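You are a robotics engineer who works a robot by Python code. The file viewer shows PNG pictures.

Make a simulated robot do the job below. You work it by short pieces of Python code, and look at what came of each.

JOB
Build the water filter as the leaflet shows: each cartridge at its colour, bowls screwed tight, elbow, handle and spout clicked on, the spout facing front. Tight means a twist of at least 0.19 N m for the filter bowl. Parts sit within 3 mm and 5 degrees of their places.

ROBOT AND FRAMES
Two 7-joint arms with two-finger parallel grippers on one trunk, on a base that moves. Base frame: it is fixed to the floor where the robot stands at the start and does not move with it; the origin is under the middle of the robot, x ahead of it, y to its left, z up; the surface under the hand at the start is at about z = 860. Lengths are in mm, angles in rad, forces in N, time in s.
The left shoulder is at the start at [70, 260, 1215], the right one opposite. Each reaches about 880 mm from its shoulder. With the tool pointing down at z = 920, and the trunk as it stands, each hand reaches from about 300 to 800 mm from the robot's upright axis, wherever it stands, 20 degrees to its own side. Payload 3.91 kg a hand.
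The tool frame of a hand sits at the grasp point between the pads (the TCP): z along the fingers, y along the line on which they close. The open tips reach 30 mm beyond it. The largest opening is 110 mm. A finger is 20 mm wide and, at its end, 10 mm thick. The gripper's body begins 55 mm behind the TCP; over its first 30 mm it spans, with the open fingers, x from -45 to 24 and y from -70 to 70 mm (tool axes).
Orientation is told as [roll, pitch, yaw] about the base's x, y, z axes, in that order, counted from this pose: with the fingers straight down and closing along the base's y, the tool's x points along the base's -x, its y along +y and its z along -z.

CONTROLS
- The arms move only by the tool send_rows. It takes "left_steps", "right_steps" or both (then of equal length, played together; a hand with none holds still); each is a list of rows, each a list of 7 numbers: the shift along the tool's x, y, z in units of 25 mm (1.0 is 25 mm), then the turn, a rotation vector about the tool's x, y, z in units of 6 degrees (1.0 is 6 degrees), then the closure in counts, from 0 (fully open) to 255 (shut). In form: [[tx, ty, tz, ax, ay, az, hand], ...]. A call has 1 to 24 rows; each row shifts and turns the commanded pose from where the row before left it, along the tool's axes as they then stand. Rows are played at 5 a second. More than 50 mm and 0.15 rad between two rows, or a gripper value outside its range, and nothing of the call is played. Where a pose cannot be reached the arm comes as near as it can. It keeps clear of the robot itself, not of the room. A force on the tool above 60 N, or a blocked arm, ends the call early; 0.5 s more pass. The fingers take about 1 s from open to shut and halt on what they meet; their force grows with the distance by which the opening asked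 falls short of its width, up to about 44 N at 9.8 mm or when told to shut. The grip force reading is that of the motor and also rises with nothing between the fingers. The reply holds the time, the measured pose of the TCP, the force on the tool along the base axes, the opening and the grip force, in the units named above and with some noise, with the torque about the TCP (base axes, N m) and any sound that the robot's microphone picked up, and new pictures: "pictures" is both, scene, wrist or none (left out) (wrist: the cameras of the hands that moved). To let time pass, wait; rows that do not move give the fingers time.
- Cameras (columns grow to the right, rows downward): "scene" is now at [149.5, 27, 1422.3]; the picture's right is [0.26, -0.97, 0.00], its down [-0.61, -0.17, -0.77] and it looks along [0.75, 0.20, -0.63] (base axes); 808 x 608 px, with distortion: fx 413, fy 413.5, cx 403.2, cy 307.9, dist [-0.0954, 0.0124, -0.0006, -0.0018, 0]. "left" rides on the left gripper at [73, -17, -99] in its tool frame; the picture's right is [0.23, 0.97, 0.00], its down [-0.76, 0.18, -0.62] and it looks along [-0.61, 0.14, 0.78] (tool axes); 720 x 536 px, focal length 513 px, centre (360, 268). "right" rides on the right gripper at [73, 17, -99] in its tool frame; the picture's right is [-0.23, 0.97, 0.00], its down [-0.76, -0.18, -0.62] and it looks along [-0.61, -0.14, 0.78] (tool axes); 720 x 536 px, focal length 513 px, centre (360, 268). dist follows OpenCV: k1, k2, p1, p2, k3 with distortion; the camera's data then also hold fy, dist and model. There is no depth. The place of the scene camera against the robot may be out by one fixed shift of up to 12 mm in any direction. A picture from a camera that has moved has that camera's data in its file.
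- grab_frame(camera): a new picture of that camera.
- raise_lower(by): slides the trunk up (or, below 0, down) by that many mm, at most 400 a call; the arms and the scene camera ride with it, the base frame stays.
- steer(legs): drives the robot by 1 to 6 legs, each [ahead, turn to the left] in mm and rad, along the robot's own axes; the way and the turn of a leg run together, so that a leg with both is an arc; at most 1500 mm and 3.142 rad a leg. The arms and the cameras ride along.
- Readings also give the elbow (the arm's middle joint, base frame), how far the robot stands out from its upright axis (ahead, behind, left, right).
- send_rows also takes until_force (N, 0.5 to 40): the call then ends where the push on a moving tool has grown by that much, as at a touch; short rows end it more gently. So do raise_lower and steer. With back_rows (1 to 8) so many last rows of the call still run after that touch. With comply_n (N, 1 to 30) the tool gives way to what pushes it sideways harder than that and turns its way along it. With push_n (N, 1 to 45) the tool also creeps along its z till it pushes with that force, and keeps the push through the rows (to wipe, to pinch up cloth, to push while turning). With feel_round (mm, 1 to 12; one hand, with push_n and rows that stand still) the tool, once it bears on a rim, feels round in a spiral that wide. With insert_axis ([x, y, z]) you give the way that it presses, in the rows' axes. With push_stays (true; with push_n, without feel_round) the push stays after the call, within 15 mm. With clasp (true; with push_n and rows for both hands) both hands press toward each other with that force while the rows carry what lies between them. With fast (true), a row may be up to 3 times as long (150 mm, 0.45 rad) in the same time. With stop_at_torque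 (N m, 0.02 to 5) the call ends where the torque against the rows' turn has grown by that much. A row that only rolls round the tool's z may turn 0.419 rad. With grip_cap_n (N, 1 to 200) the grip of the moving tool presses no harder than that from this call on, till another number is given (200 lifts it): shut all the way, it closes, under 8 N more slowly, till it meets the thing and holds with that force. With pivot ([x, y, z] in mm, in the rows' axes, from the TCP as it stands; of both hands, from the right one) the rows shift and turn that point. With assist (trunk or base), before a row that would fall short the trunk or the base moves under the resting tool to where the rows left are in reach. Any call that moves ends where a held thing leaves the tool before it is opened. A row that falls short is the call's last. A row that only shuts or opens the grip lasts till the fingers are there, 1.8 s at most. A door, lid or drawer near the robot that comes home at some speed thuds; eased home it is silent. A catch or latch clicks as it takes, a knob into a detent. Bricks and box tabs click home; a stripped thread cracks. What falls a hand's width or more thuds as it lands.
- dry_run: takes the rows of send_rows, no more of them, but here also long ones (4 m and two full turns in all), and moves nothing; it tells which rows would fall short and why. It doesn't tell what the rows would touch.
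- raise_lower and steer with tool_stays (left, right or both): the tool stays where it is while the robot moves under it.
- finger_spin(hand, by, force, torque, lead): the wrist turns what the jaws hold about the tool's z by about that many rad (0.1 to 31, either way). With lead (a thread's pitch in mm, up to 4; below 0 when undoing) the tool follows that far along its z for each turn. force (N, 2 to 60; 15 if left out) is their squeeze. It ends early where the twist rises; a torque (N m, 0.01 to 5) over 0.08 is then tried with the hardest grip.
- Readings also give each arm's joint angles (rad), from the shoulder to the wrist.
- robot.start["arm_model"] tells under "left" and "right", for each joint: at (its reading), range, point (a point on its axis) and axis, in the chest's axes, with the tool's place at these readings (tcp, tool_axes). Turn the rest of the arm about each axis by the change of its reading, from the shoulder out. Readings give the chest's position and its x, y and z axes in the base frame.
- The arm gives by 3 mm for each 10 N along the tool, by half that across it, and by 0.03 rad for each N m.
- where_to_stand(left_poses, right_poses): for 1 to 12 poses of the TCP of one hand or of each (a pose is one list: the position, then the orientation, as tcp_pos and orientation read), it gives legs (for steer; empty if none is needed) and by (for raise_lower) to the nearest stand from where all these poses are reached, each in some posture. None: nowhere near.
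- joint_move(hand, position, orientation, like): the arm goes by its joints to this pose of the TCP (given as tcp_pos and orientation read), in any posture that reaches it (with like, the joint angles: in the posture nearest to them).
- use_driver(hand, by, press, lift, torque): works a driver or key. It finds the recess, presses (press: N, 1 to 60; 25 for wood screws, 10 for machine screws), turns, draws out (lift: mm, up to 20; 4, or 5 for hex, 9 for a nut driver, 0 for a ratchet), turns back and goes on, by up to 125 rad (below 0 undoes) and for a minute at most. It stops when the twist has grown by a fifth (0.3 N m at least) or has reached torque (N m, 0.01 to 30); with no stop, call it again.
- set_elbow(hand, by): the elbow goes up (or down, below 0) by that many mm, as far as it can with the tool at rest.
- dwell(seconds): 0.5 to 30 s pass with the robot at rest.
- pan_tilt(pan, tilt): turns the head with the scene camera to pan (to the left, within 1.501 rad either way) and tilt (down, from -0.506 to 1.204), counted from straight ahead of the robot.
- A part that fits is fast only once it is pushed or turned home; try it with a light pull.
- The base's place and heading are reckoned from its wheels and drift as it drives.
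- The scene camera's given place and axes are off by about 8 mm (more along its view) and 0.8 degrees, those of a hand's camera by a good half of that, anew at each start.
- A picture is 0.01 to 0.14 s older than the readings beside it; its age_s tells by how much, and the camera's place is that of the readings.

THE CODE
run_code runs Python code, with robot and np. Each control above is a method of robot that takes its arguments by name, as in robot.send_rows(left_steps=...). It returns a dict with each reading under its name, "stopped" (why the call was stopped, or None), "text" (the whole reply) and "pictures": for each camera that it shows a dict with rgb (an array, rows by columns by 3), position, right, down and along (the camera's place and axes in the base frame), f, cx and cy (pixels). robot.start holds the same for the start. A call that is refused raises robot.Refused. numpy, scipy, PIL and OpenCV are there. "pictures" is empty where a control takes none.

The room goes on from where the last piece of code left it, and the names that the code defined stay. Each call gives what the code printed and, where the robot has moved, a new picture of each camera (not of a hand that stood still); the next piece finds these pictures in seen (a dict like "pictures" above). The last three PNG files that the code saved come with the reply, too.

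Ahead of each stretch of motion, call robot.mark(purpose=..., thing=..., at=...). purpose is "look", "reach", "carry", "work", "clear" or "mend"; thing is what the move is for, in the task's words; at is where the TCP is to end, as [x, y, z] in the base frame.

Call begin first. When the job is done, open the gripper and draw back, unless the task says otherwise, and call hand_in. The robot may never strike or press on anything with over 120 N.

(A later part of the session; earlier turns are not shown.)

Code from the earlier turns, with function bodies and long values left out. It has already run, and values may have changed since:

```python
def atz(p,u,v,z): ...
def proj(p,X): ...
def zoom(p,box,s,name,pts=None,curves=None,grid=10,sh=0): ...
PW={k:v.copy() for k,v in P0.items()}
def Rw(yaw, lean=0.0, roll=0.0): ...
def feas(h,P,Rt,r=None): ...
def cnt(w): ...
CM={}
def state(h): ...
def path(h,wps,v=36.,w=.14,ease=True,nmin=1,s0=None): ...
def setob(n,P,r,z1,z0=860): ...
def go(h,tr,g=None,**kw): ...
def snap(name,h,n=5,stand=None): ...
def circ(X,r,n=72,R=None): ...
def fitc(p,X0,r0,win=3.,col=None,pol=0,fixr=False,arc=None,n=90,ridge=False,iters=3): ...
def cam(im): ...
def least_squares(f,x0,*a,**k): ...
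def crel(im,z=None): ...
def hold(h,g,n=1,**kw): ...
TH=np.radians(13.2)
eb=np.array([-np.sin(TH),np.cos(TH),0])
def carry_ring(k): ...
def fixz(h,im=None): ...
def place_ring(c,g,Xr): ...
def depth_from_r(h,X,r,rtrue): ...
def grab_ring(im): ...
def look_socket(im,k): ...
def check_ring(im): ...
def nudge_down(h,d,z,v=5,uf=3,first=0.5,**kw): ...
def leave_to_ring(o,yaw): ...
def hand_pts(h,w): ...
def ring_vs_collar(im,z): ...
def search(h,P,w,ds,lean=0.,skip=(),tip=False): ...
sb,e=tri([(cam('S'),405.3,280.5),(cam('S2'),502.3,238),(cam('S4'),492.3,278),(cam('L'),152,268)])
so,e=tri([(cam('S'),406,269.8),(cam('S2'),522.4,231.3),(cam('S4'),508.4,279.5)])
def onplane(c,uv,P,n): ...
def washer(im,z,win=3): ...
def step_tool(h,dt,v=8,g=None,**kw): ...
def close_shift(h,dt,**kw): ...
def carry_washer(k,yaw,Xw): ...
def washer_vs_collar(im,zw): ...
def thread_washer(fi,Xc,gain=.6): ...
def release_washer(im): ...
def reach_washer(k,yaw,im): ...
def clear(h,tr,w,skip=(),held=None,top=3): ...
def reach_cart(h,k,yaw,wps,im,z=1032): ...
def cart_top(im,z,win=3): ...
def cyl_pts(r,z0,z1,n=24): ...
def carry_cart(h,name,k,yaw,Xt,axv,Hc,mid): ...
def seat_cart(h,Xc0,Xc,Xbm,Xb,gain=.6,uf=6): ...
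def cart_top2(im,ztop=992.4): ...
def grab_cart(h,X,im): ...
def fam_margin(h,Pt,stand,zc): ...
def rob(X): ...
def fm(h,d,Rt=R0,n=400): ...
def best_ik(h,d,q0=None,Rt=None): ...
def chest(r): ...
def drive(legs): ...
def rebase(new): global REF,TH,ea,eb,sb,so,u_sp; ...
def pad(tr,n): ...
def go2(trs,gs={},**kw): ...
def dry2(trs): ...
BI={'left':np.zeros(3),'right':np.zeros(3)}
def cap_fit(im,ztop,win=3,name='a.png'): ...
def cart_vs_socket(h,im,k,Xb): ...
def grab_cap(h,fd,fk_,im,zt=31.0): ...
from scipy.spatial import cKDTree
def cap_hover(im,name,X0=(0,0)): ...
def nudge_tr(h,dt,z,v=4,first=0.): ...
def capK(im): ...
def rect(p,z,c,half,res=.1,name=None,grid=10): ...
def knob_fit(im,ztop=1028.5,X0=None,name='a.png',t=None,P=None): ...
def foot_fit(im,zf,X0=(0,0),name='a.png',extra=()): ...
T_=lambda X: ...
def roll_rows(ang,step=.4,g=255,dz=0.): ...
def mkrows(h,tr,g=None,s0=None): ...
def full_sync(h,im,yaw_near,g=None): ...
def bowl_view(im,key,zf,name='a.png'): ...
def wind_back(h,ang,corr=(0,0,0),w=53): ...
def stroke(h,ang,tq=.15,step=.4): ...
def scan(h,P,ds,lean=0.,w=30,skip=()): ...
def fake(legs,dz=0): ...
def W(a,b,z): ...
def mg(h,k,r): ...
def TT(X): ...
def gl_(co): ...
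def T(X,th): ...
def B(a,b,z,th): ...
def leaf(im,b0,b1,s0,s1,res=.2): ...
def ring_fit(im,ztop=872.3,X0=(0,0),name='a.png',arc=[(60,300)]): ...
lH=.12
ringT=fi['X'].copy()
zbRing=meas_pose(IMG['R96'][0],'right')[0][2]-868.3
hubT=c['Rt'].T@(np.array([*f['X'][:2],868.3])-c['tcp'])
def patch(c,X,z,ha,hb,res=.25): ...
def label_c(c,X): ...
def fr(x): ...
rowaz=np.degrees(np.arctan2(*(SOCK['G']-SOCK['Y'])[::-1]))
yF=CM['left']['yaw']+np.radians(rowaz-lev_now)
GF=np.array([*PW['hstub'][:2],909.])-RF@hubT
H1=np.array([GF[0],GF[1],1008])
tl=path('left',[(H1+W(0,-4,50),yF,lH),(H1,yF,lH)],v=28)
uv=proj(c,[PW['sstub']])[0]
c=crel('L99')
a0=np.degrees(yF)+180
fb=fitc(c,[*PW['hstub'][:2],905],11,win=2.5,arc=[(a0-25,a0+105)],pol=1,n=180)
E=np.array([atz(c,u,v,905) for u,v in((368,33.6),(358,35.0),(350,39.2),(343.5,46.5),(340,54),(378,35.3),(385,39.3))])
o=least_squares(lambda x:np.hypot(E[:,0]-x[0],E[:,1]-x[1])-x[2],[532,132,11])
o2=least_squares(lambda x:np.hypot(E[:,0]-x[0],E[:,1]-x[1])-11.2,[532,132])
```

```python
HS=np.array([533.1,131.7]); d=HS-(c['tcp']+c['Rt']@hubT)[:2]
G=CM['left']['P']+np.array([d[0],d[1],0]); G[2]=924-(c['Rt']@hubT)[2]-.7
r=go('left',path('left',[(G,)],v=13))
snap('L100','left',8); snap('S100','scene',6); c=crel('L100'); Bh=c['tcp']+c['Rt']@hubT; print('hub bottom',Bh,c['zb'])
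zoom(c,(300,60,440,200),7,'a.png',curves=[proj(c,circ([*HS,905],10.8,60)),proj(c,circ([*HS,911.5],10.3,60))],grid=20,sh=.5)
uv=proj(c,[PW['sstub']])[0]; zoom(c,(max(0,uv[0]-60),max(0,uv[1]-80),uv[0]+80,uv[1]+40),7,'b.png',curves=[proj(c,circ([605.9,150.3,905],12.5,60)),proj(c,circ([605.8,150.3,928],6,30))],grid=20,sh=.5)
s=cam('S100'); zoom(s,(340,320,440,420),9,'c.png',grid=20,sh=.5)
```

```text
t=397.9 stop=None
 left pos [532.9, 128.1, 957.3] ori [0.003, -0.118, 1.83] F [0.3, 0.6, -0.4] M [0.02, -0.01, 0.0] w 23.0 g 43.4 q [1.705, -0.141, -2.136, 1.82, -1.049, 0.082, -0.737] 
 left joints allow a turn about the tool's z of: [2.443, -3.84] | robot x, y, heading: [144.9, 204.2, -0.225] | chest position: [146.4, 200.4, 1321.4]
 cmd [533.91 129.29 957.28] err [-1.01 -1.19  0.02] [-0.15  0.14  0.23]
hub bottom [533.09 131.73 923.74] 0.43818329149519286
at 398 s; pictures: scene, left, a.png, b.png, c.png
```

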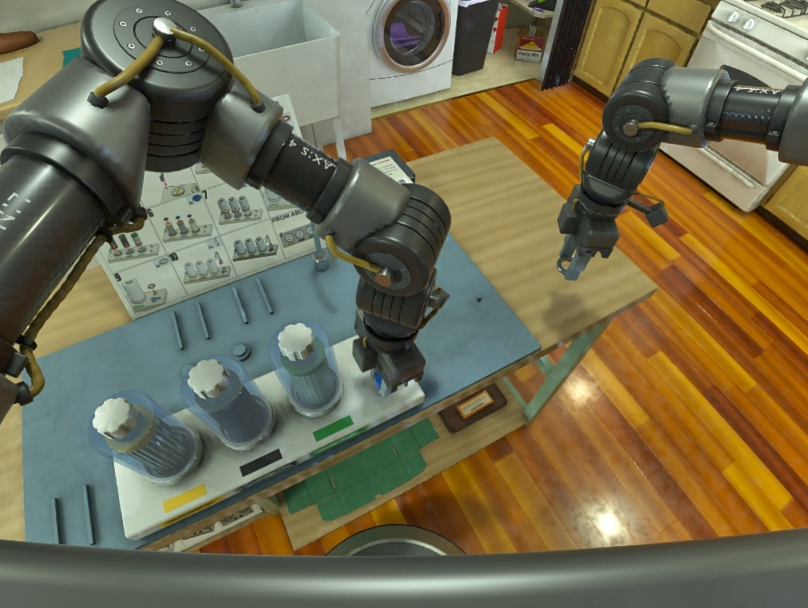

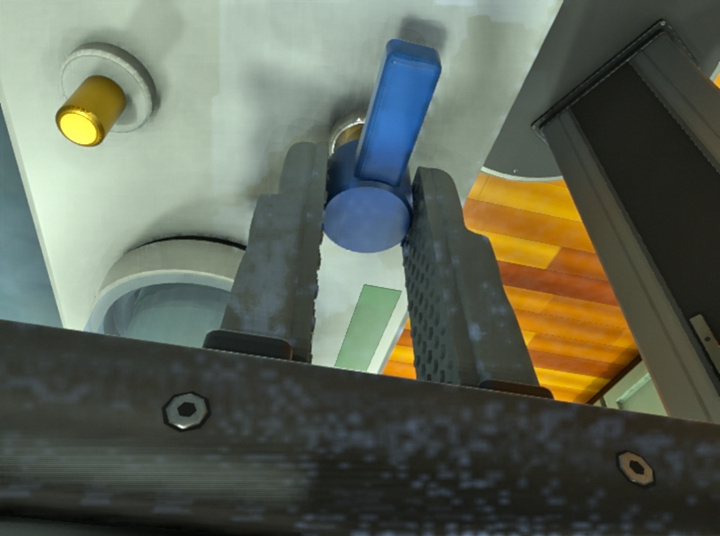

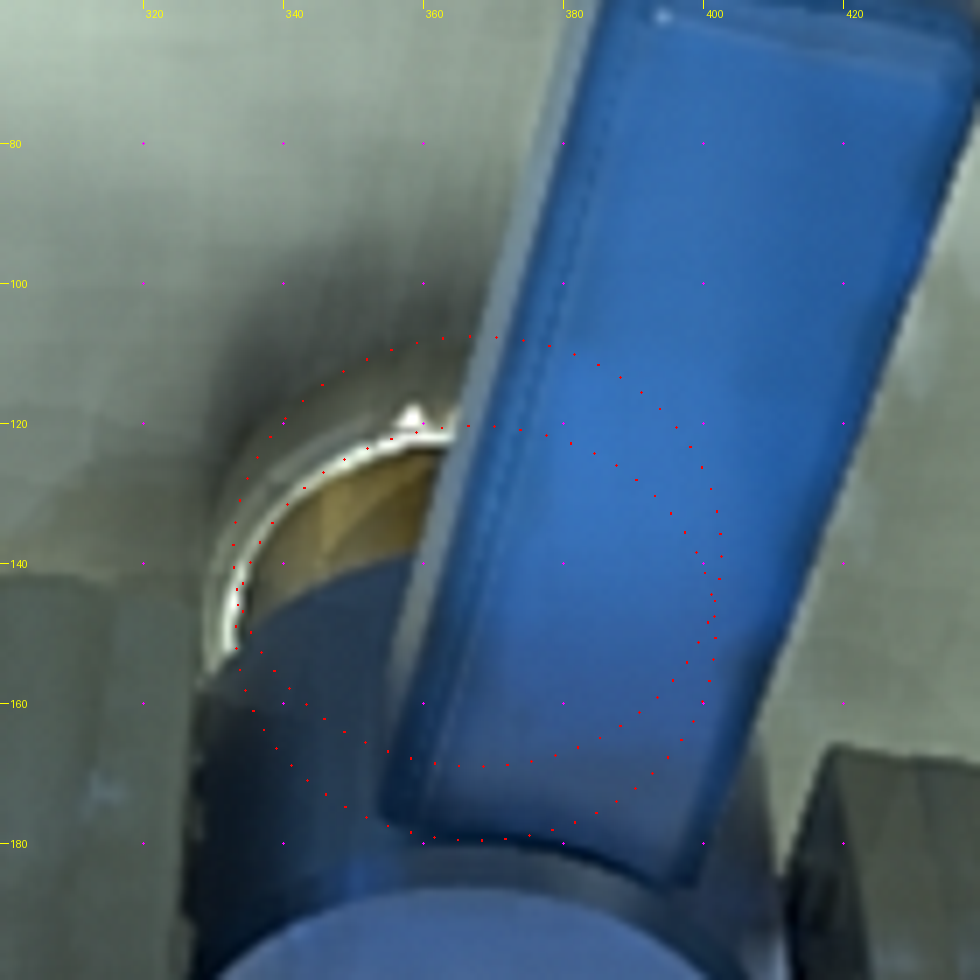

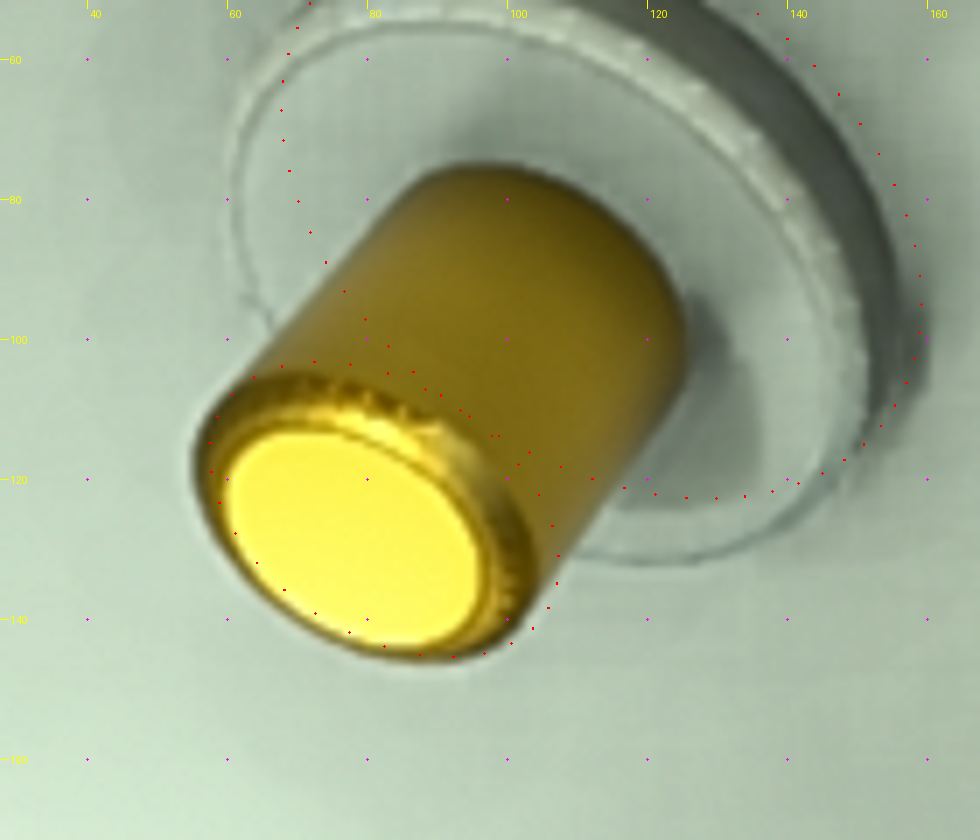

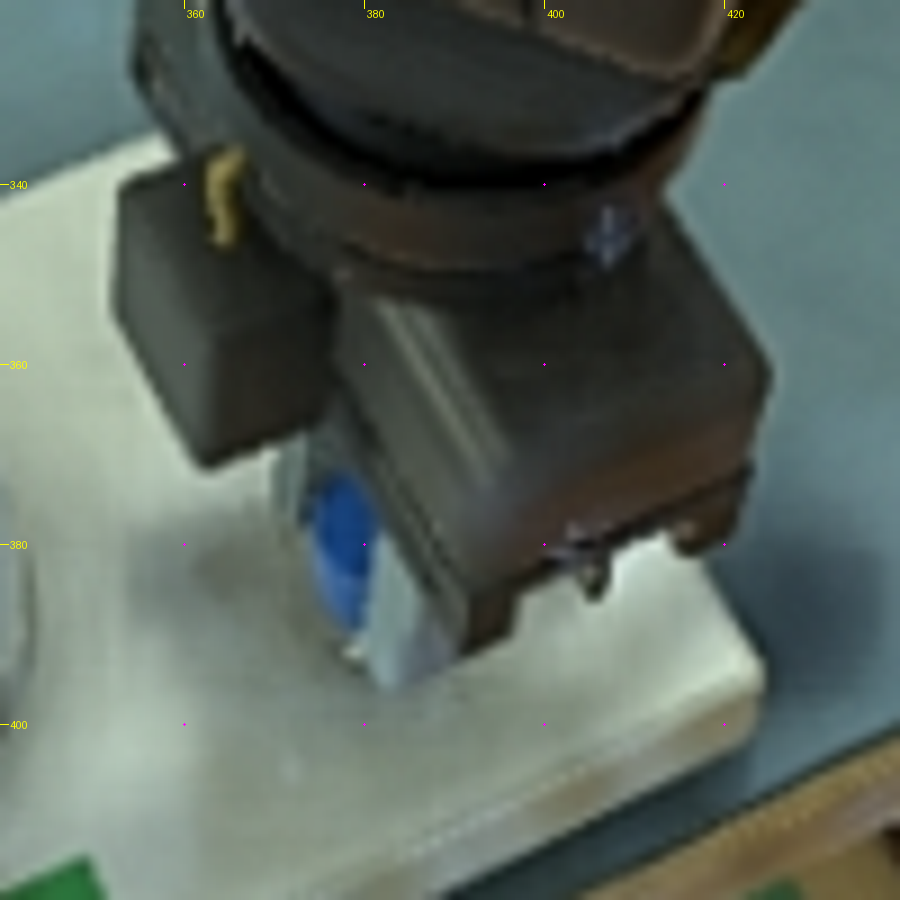

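```python
c9=crel('L99'); c=crel('L100')
f9=fitc(c9,[*HS,911.5],9.4,win=1.2,arc=[(a0-25,a0+185)],pol=1,n=180); print(f9['X'],f9['r'],f9['inl'])
f0=fitc(c,[*HS,911.5],f9['r'],win=1.6,arc=[(a0+15,a0+95)],pol=1,n=360,fixr=True); print(f0['X'],f0['inl'],'shift',f0['X']-f9['X'])
s9=fitc(c9,[605.8,150.3,928],6,win=1.5,arc=[(a0+60,a0+270)],n=120,col=(0,0,1),pol=1); s0=fitc(c,[605.8,150.3,928],6,win=1.5,arc=[(a0+60,a0+270)],n=120,col=(0,0,1),pol=1); print(s9['X'],s9['r'],s9['inl'],s0['X'],s0['r'],s0['inl'])
fh=fitc(c,Bh+[0,0,19],12,win=1.5,n=120,arc=[(a0-50,a0+50),(a0+130,a0+230)],fixr=True); print('hub top',fh['X'],fh['inl'],'model',Bh)
zoom(c,(300,80,440,270),5.5,'a.png',curves=[f0['E'],proj(c,circ(Bh,12,80)),proj(c,circ(Bh+[0,0,19],12,80))],grid=20,sh=.5)
zoom(c9,(325,20,405,110),9,'b.png',curves=[f9['E']],grid=20,sh=.5)
```

```text
[533.05 131.54 911.5 ] 9.429802779808957 104
[533.8  132.02 911.5 ] 80 shift [0.74 0.49 0.  ]
[605.78 150.46 928.  ] 5.886508070652434 70 [606.43 151.2  928.  ] 5.885391810173222 66
hub top [533.   131.88 942.74] 51 model [533.09 131.73 923.74]
at 398 s; pictures: a.png, b.png
```

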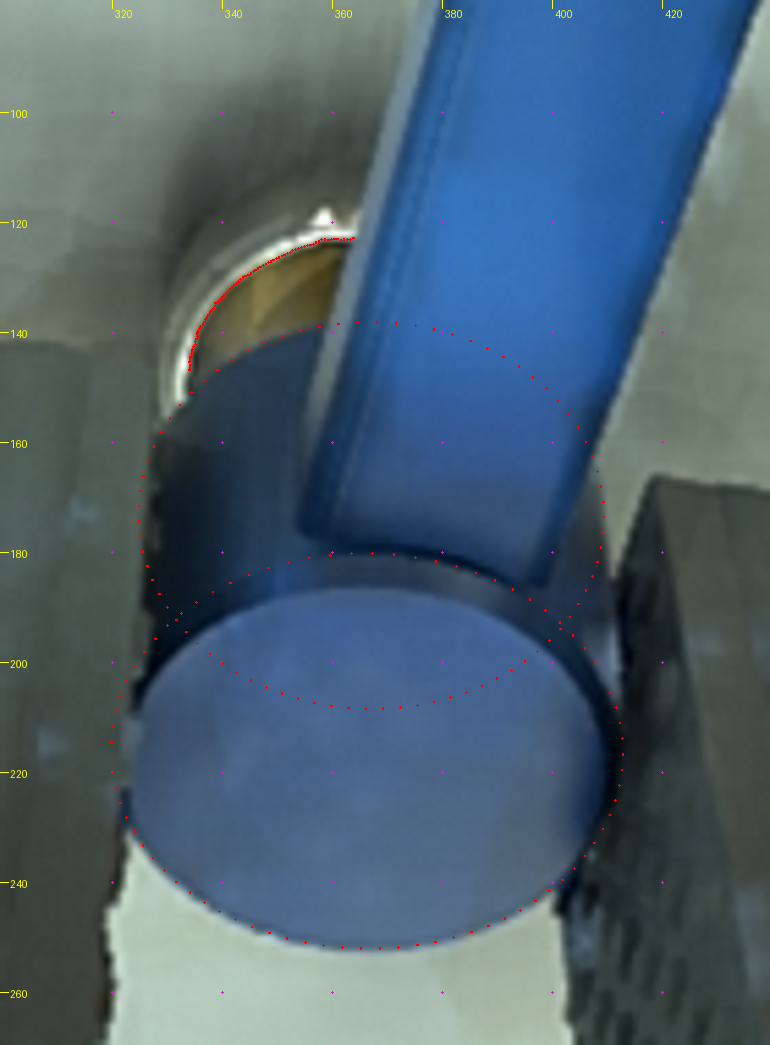

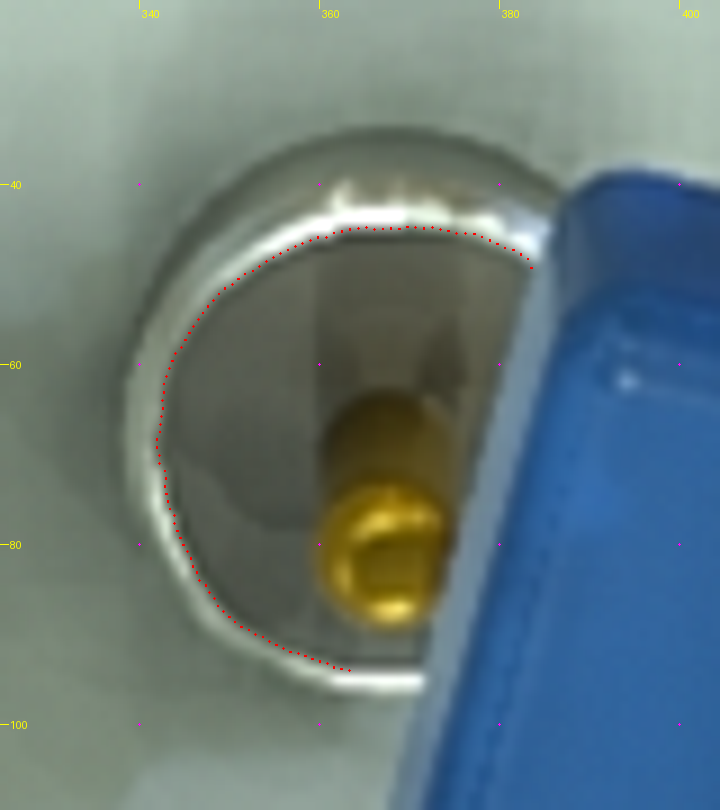

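```python
robot.mark(purpose='work',thing='handle',at=[534.4,129.5,945])
z0=CM['left']['P'][2]
r=nudge_down('left',[.55,.2],z0-13.5,v=2.5,uf=5,first=-.5)
snap('L101','left',6); c=crel('L101'); Bh=c['tcp']+c['Rt']@hubT; print('hub bottom',Bh,c['zb'])
zoom(c,(300,80,440,270),5.5,'a.png',curves=[proj(c,circ([533.8,132,905],10.8,60)),proj(c,circ(Bh+[0,0,19],12,80))],grid=20,sh=.5)
```

```text
t=399.7 stop=None
 left pos [535.1, 129.2, 944.7] ori [0.006, -0.122, 1.83] F [-3.0, 3.1, 1.3] M [0.1, 0.06, -0.04] w 23.0 g 43.3 q [1.677, -0.148, -2.155, 1.791, -1.042, 0.072, -0.756] 
 left joints allow a turn about the tool's z of: [2.443, -3.84] | robot x, y, heading: [144.9, 204.2, -0.225] | chest position: [146.1, 200.9, 1321.4]
 cmd [534.46 129.49 943.78] err [ 0.64 -0.29  0.92] [0.02 0.36 0.25]
hub bottom [533.51 132.03 911.21] 1.3930162254749803
at 400 s; pictures: scene, left, a.png
```

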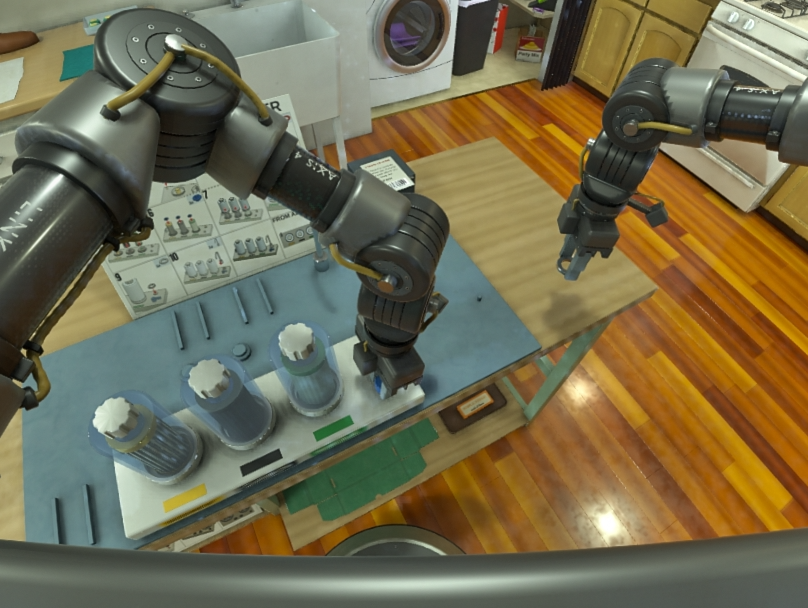

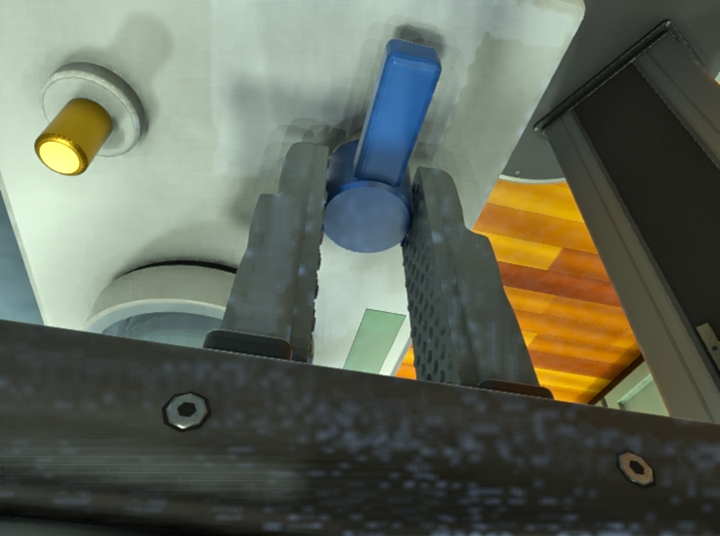

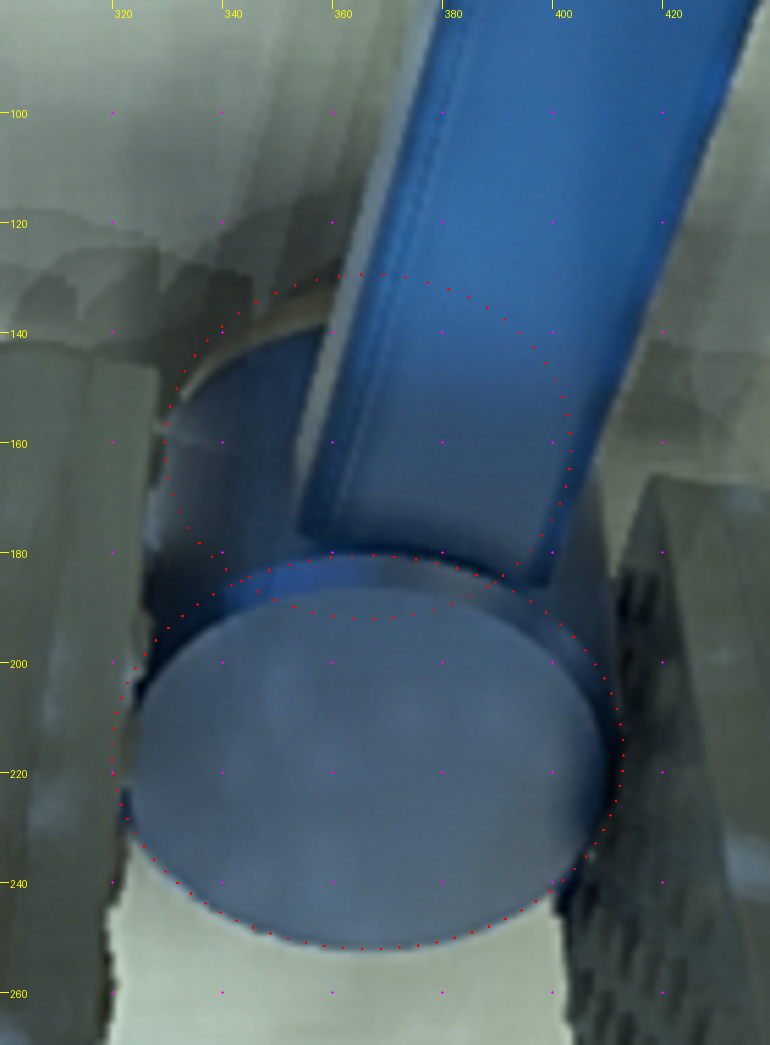

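```python
z0=CM['left']['P'][2]
r=nudge_down('left',[-.4,.4],z0-9,v=1.5,uf=20,first=-.7)
print(r['text'][-400:])
snap('L102','left',6); c=crel('L102'); Bh=c['tcp']+c['Rt']@hubT; print('hub bottom',Bh,c['zb'])
zoom(c,(300,80,440,270),5.5,'a.png',curves=[proj(c,circ([533.4,132.4,905],10.8,60)),proj(c,circ(Bh+[0,0,19],12,80))],grid=20,sh=.5)
```

```text
t=401.6 stop=stopped in row 7 (left hand): the force on the tool changed by as much as was asked; the commanded pose now lies on the row's line, as far along as the tool got
 left pos [533.1, 130.3, 944.2] ori [0.002, -0.12, 1.831] F [-1.1, -0.2, -0.5] M [0.13, -0.03, -0.02] w 23.0 g 43.0 q [1.676, -0.147, -2.155, 1.796, -1.045, 0.065, -0.752] 
 left joints allow a turn about the tool's z of: [2.443, -3.84] | robot x, y, heading: [144.9, 204.2, -0.225] | chest position: [145.7, 200.8, 1321.3] | heard: snap | stopped in row 7 (left hand): the force on the tool changed by as much as was asked; the commanded pose now lies on the row's line, as far along as the tool got
 cmd [534.06 129.89 934.78] err [-0.96  0.41  9.42] [-0.03  0.11  0.28]
z now 944.4408386796907
g: [144.9, 204.2, -0.225]
stands out: [636.0, 284.0, 325.0, 518.0]
chest position: [145.7, 200.8, 1321.3]
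chest axes: [[0.9742, -0.2255, 0.0005], [0.2255, 0.9742, 0.0001], [-0.0005, 0.0001, 1.0]]
head pan, tilt: [-0.002, 0.949]
heard: snap
stopped in row 7 (left hand): the force on the tool changed by as much as was asked; the commanded pose now lies on the row's line, as far along as the tool got
hub bottom [533.28 132.42 910.69] 0.2146831833424585
at 402 s; pictures: scene, a.png
```

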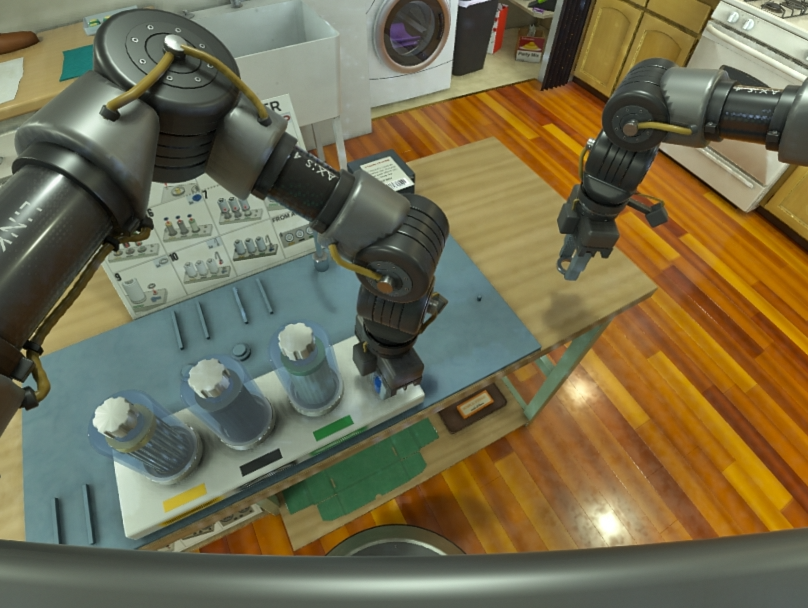

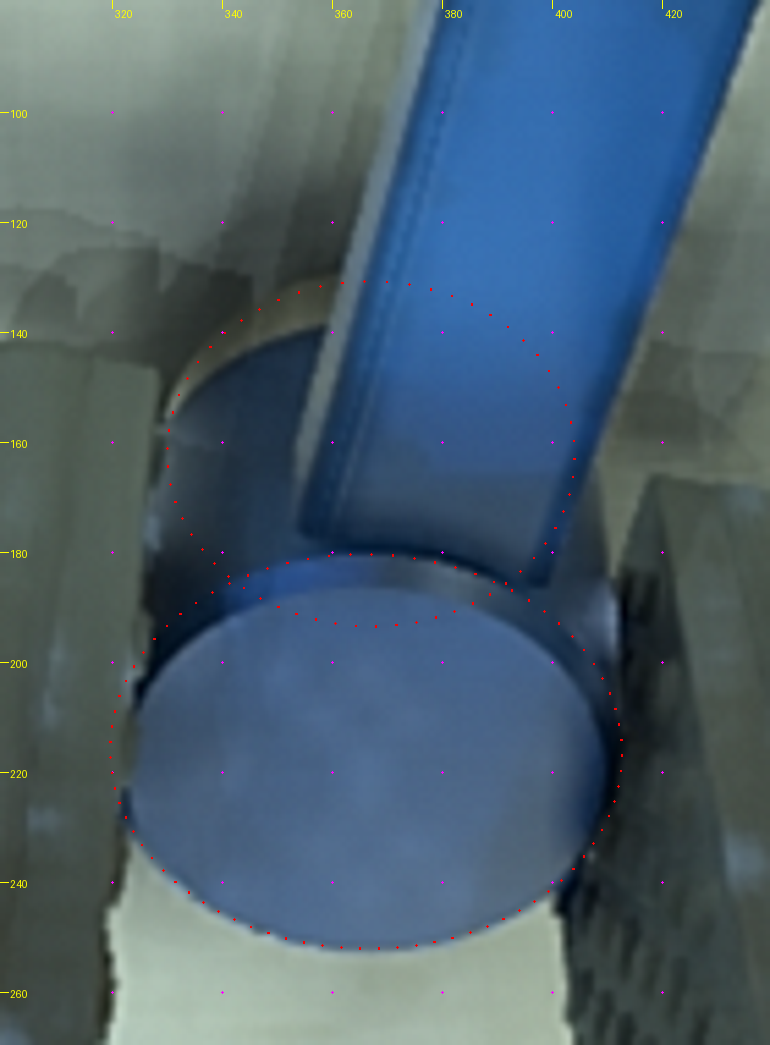

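```python
s=state('left'); s[2]+=1.8
r=go('left',np.array([s,s,s]))
for im in ('L100','L102'):
    c=cam(im); s0=fitc(c,[605.5,150.5,928],5.9,win=2,arc=[(a0+60,a0+270)],n=120,col=(0,0,1),pol=1); print(im,'stub top',s0['X'],s0['r'],s0['inl'])
    fb=fitc(c,[*s0['X'][:2],905],12.3,win=1.2,arc=[(a0-60,a0+20)],pol=1,n=240,fixr=False); print('  flange foot',fb['X'],fb['r'],fb['inl'])
    for z in (908,909,910):
        ft=fitc(c,[*s0['X'][:2],z],11.6,win=1.,n=120,ridge=.4); print('  flange top',z,ft['X'],ft['r'],ft['inl'])
uv=proj(c,[s0['X']])[0]; zoom(c,(20,50,170,190),6.5,'a.png',curves=[s0['E'],proj(c,circ([*s0['X'][:2],905],12.3,60)),proj(c,circ([*s0['X'][:2],909],12.3,60))],grid=20,sh=.5)
```

```text
t=402.3 stop=None
 left pos [533.1, 130.2, 944.2] ori [0.002, -0.12, 1.831] F [-1.2, 2.7, -2.2] M [0.08, 0.02, -0.01] w 23.0 g 43.1 q [1.676, -0.147, -2.154, 1.798, -1.047, 0.065, -0.749] 
 left joints allow a turn about the tool's z of: [2.443, -3.84] | robot x, y, heading: [145.0, 204.2, -0.225] | chest position: [146.2, 202.1, 1321.0]
 cmd [534.06 129.89 946.24] err [-0.96  0.31 -2.04] [-0.03  0.11  0.28]
L100 stub top [605.07 151.06 928.  ] 5.876077102589737 66
  flange foot [605.09 150.96 905.  ] 12.450697482704367 54
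  flange top 908 [605.2  151.57 908.  ] 12.450184623364967 72
  flange top 909 [605.1  151.03 909.  ] 12.542421087628284 84
  flange top 910 [605.2  151.94 910.  ] 11.442665614700408 74
L102 stub top [605.78 150.59 928.  ] 5.917176420830346 66
  flange foot [605.73 150.29 905.  ] 12.524241954687952 54
  flange top 908 [606.01 151.05 908.  ] 12.583299547365144 73
  flange top 909 [606.07 152.01 909.  ] 11.686194826590285 54
  flange top 910 [605.95 151.37 910.  ] 11.504355252121515 74
at 402 s; pictures: scene, a.png
```

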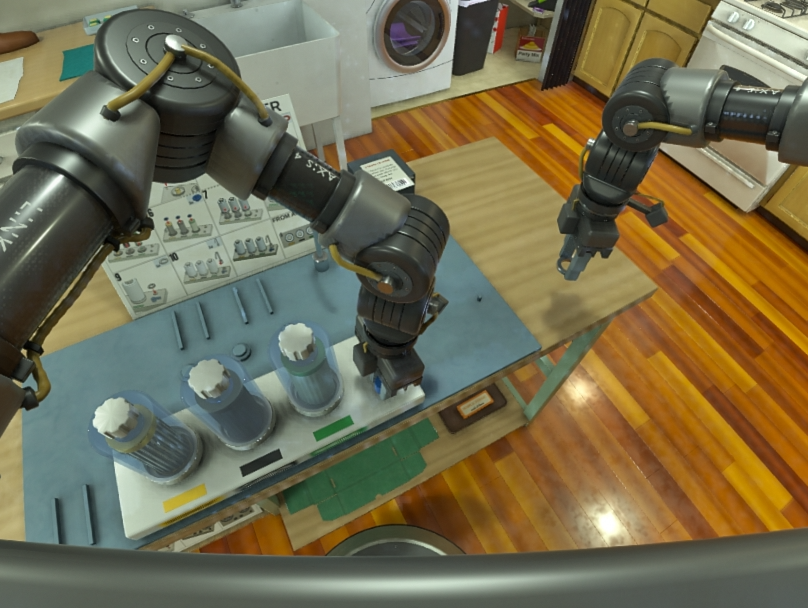

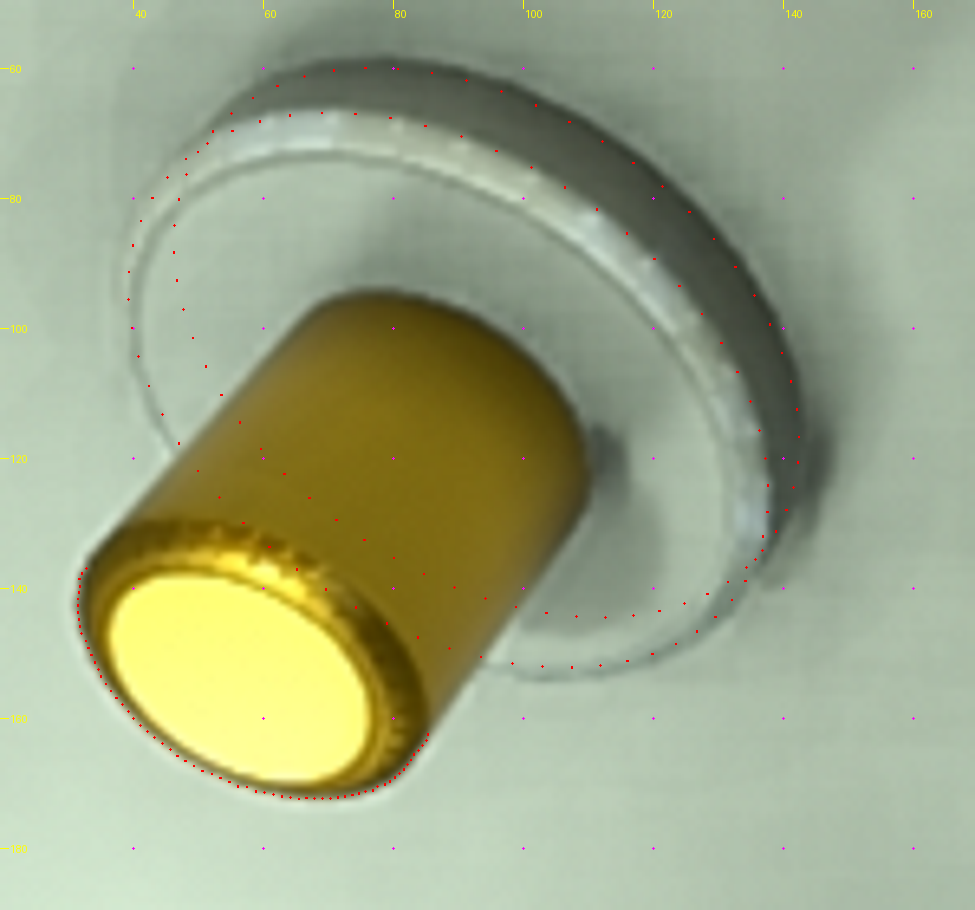

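```python
PW['sstub']=np.array([605.4,150.8,929]); setob('sstub',PW['sstub'],12.5,929); setob('hstub',[533,132],12,930); setob('lever',np.array([533,132,0])-eb*30,12,930)
SS=PW['sstub']; azF=rowaz+90; print('front axis azimuth',azF,'spout now',np.degrees(np.arctan2(*(sb-so)[1::-1])),TT(sb))
yS=np.radians(azF)+np.pi
PL=CM['left']['P']; y0=CM['left']['yaw']
HSp=np.array([sb[0],sb[1],1078])
tl=path('left',[(PL+[0,0,30],y0,lH),(PL+W(10,-8,125),y0,lH),(W(650,-14,1122),y0+.55,.07),(HSp+W(-45,0,35),yS-.2,0.),(HSp,yS,0.)],v=38,w=.148)
print(len(tl),clear('left',tl[1:],38,top=6))
PR=CM['right']['P']; yr=TH+1.9
GRs=np.array([SS[0],SS[1],914+zbRing])
tr=path('right',[(GRs+W(0,-120,52),yr-.15),(GRs+W(1,-8,32),yr),(GRs,yr)],v=28)
heldR=cyl_pts(21,26,32); print(len(tr),clear('right',tr,40,held=heldR,top=5,skip=('sstub',)))
tr=np.vstack([[state('right')]*6,tr]); n=max(len(tl),len(tr)); a_,b_=pad(tl,n),pad(tr,n)
print([int(cKDTree(a_[i][:3]+hand_pts('left',38)@Rw(*a_[i][3:]).T).query(b_[i][:3]+hand_pts('right',40)@Rw(*b_[i][3:]).T)[0].min()) for i in range(n)])
print(dry2({'left':tl,'right':tr})); print(feas('right',GRs,Rw(yr)),feas('left',HSp,Rw(yS)),feas('left',HSp-[0,0,73],Rw(yS)))
```

```text
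front axis azimuth 14.18578533062987 spout now 14.884401127928781 [853.9  -18.55 902.97]
17 [('spout1', (16, 15)), ('spout2', (17, 14)), ('bG', (20, 0)), ('spout3', (24, 14)), ('spout0', (25, 15)), ('hstub', (29, 0))]
17 [('bG', (11, 16)), ('hstub', (29, 16)), ('bGk', (32, 16)), ('lever', (35, 16)), ('pGc', (42, 16))]
[187, 181, 177, 173, 174, 187, 199, 204, 193, 174, 152, 139, 124, 123, 134, 135, 131, 125, 119, 119, 125, 127, 128]
every row is in reach
(array([ 1.51, -0.17, -1.9 ,  1.42, -1.25, -0.01,  0.79]), np.float64(0.22107020331493632)) (array([ 1.8 ,  0.01, -2.25,  0.88, -1.17,  0.6 , -0.19]), np.float64(0.2971744205315683)) (array([ 1.66,  0.  , -2.23,  0.8 , -1.12,  0.51, -0.21]), np.float64(0.3326575645534402))
at 402 s; pictures: scene
```

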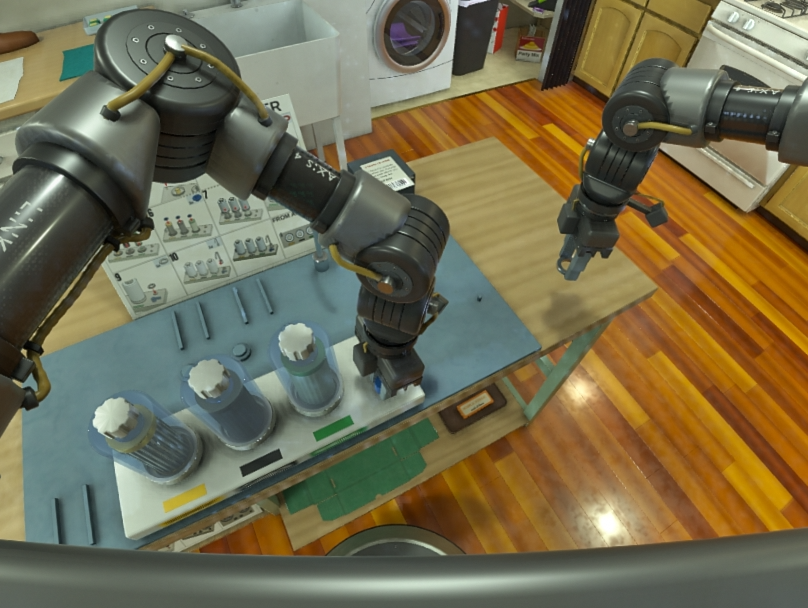

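```python
robot.mark(purpose='clear',thing='handle',at=[float(x) for x in PL])
r=hold('left',cnt(38))
robot.mark(purpose='carry',thing='trim ring',at=[float(SS[0]),float(SS[1]),float(905+zbRing)])
r=go2({'left':tl,'right':tr})
snap('L103','left',6); snap('R103','right',6); snap('S103','scene',6)
c=crel('R103'); a0=np.degrees(yr)+180
Xr=c['tcp']+c['Rt']@ringT
fi=fitc(c,Xr,13.3,win=1.2,n=120); st=fitc(c,[SS[0],SS[1],928],5.9,win=3.5,arc=[(a0+75,a0+285)],n=120,col=(0,0,1),pol=1)
print('ring',Xr,fi['X'],fi['r'],fi['inl'],'stub',st['X'],st['r'],st['inl'],c['zb'])
zoom(c,(260,70,460,270),5,'a.png',curves=[fi['E'],st['E'],proj(c,circ([*st['X'][:2],909],12.5,60))],grid=20)
```

```text
t=402.9 stop=None
 left pos [533.4, 127.8, 945.5] ori [0.0, -0.121, 1.824] F [-0.2, 0.3, 0.0] M [0.0, 0.0, -0.02] w 37.8 g 0.1 q [1.677, -0.15, -2.154, 1.796, -1.047, 0.066, -0.757] 
 left joints allow a turn about the tool's z of: [2.443, -3.84] | robot x, y, heading: [145.0, 204.2, -0.225] | chest position: [146.9, 201.4, 1321.7]
 cmd [534.06 129.89 946.24] err [-0.66 -2.09 -0.74] [ 0.06  0.01 -0.13]
t=407.9 stop=None
 left pos [831.9, 195.0, 1076.6] ori [0.005, 0.0, -2.892] F [0.1, -1.1, 0.6] M [-0.01, -0.01, 0.03] w 37.8 g 0.0 q [1.761, 0.026, -2.162, 0.841, -1.237, 0.527, -0.246]
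 right pos [603.6, 148.9, 946.1] ori [0.004, -0.004, 2.149] F [-0.5, 0.3, -0.1] M [0.01, 0.0, -0.04] w 39.4 g 25.8 q [1.555, -0.19, -2.011, 1.44, -1.136, 0.044, 0.838] 
 left joints allow a turn about the tool's z of: [3.142, -3.316] | right joints allow a turn about the tool's z of: [2.269, -4.189] | robot x, y, heading: [145.0, 204.2, -0.225] | chest position: [146.5, 201.3, 1330.1]
left err [ 0.28  0.3  -1.4 ] [-0.28 -0.07  0.11]
right err [-1.8  -1.9   0.22] [ 0.07  0.32 -0.15]
ring [605.73 150.55 919.44] [605.77 150.6  919.44] 13.47623823215895 98 stub [607.03 151.23 928.  ] 5.910366066406304 30 0.4374730903446107
at 408 s; pictures: scene, right, left, a.png
```

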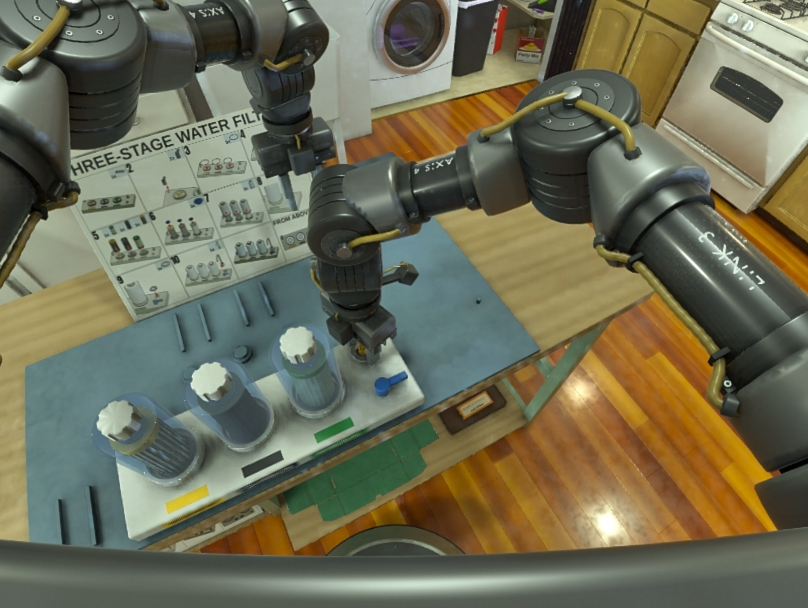

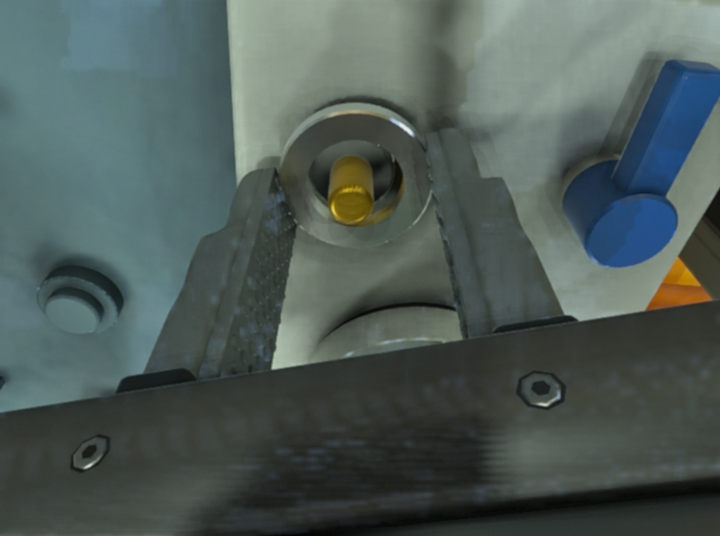

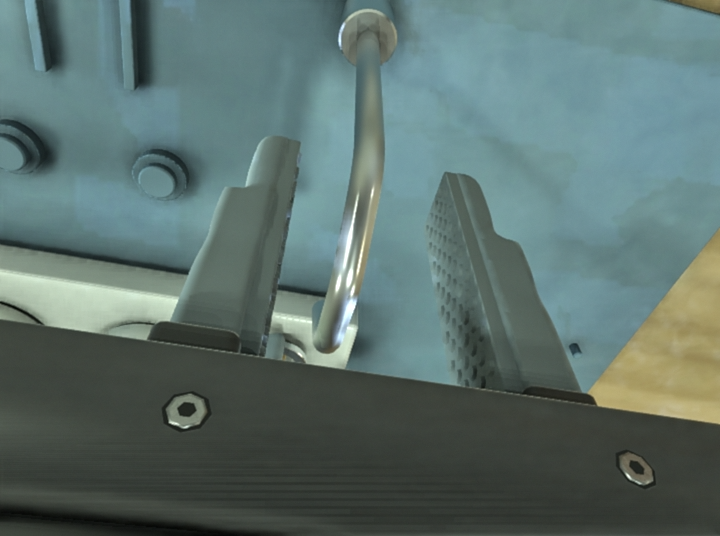

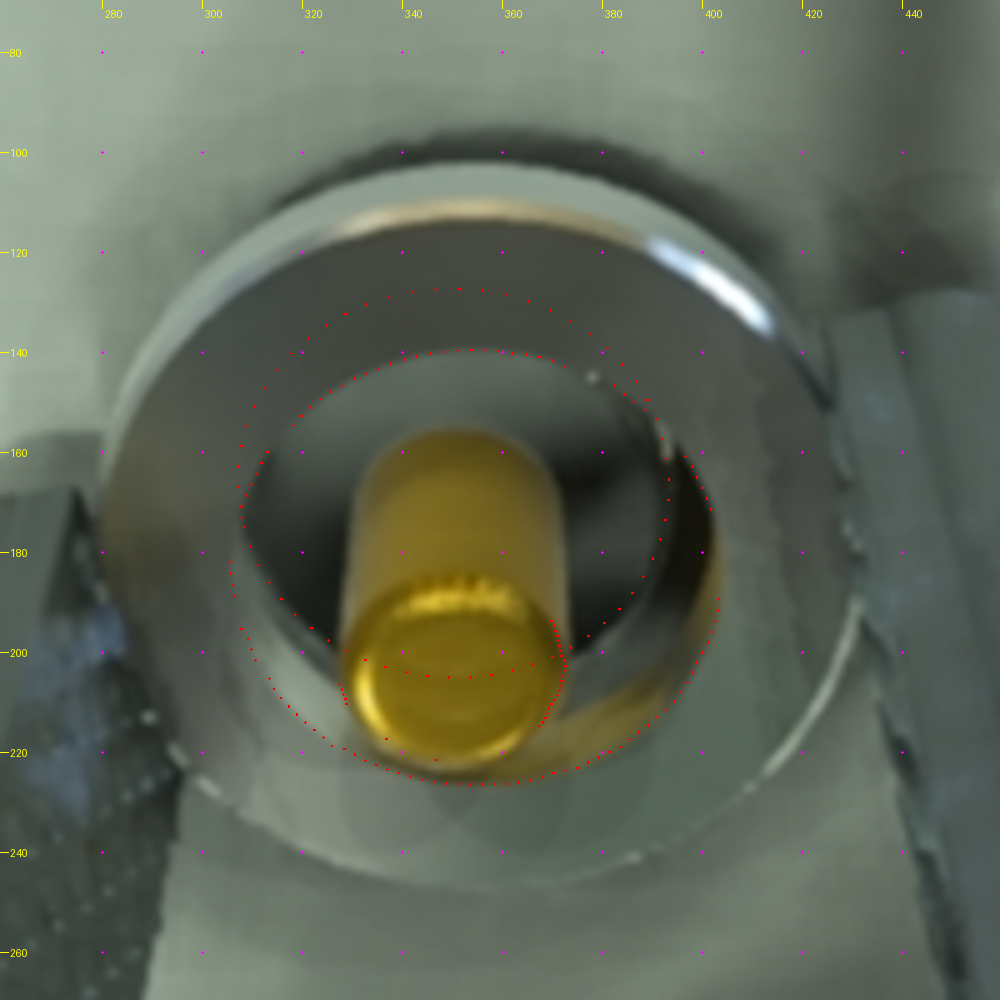

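```python
r=nudge_down('right',[.85,.4],935.7,v=2.5,uf=4,first=-.3)
snap('R104','right',6); c=crel('R104'); Xr=c['tcp']+c['Rt']@ringT
fi=fitc(c,Xr,13.3,win=1.,n=120); st=fitc(c,[*Xr[:2],928],5.9,win=2,arc=[(a0+75,a0+285)],n=120,col=(0,0,1),pol=1)
print('ring',Xr,fi['X'],fi['r'],fi['inl'],'stub',st['X'],st['r'],st['inl'],c['zb'])
zoom(c,(260,70,460,270),5,'a.png',curves=[fi['E'],st['E']],grid=20)
```

```text
t=409.7 stop=stopped in row 5 (right hand): the force on the tool changed by as much as was asked; the commanded pose now lies on the row's line, as far along as the tool got
 right pos [605.5, 151.0, 934.5] ori [0.002, -0.002, 2.147] F [-0.1, 0.8, 1.8] M [0.02, -0.02, 0.03] w 39.3 g 25.5 q [1.536, -0.197, -2.023, 1.415, -1.126, 0.035, 0.824] 
 right joints allow a turn about the tool's z of: [2.269, -4.014] | robot x, y, heading: [145.0, 204.2, -0.225] | chest position: [146.5, 201.5, 1330.0] | stopped in row 5 (right hand): the force on the tool changed by as much as was asked; the commanded pose now lies on the row's line, as far along as the tool got
 cmd [606.25 151.2  935.7 ] err [-0.75 -0.2  -1.2 ] [ 0.03  0.16 -0.27]
z now 935.9546615189547
ring [606.65 150.95 909.16] [605.96 151.27 909.16] 12.825089036948533 72 stub [606.71 150.56 928.  ] 5.873980099667687 61 0.08591149128358211
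at 410 s; pictures: scene, right, a.png
```

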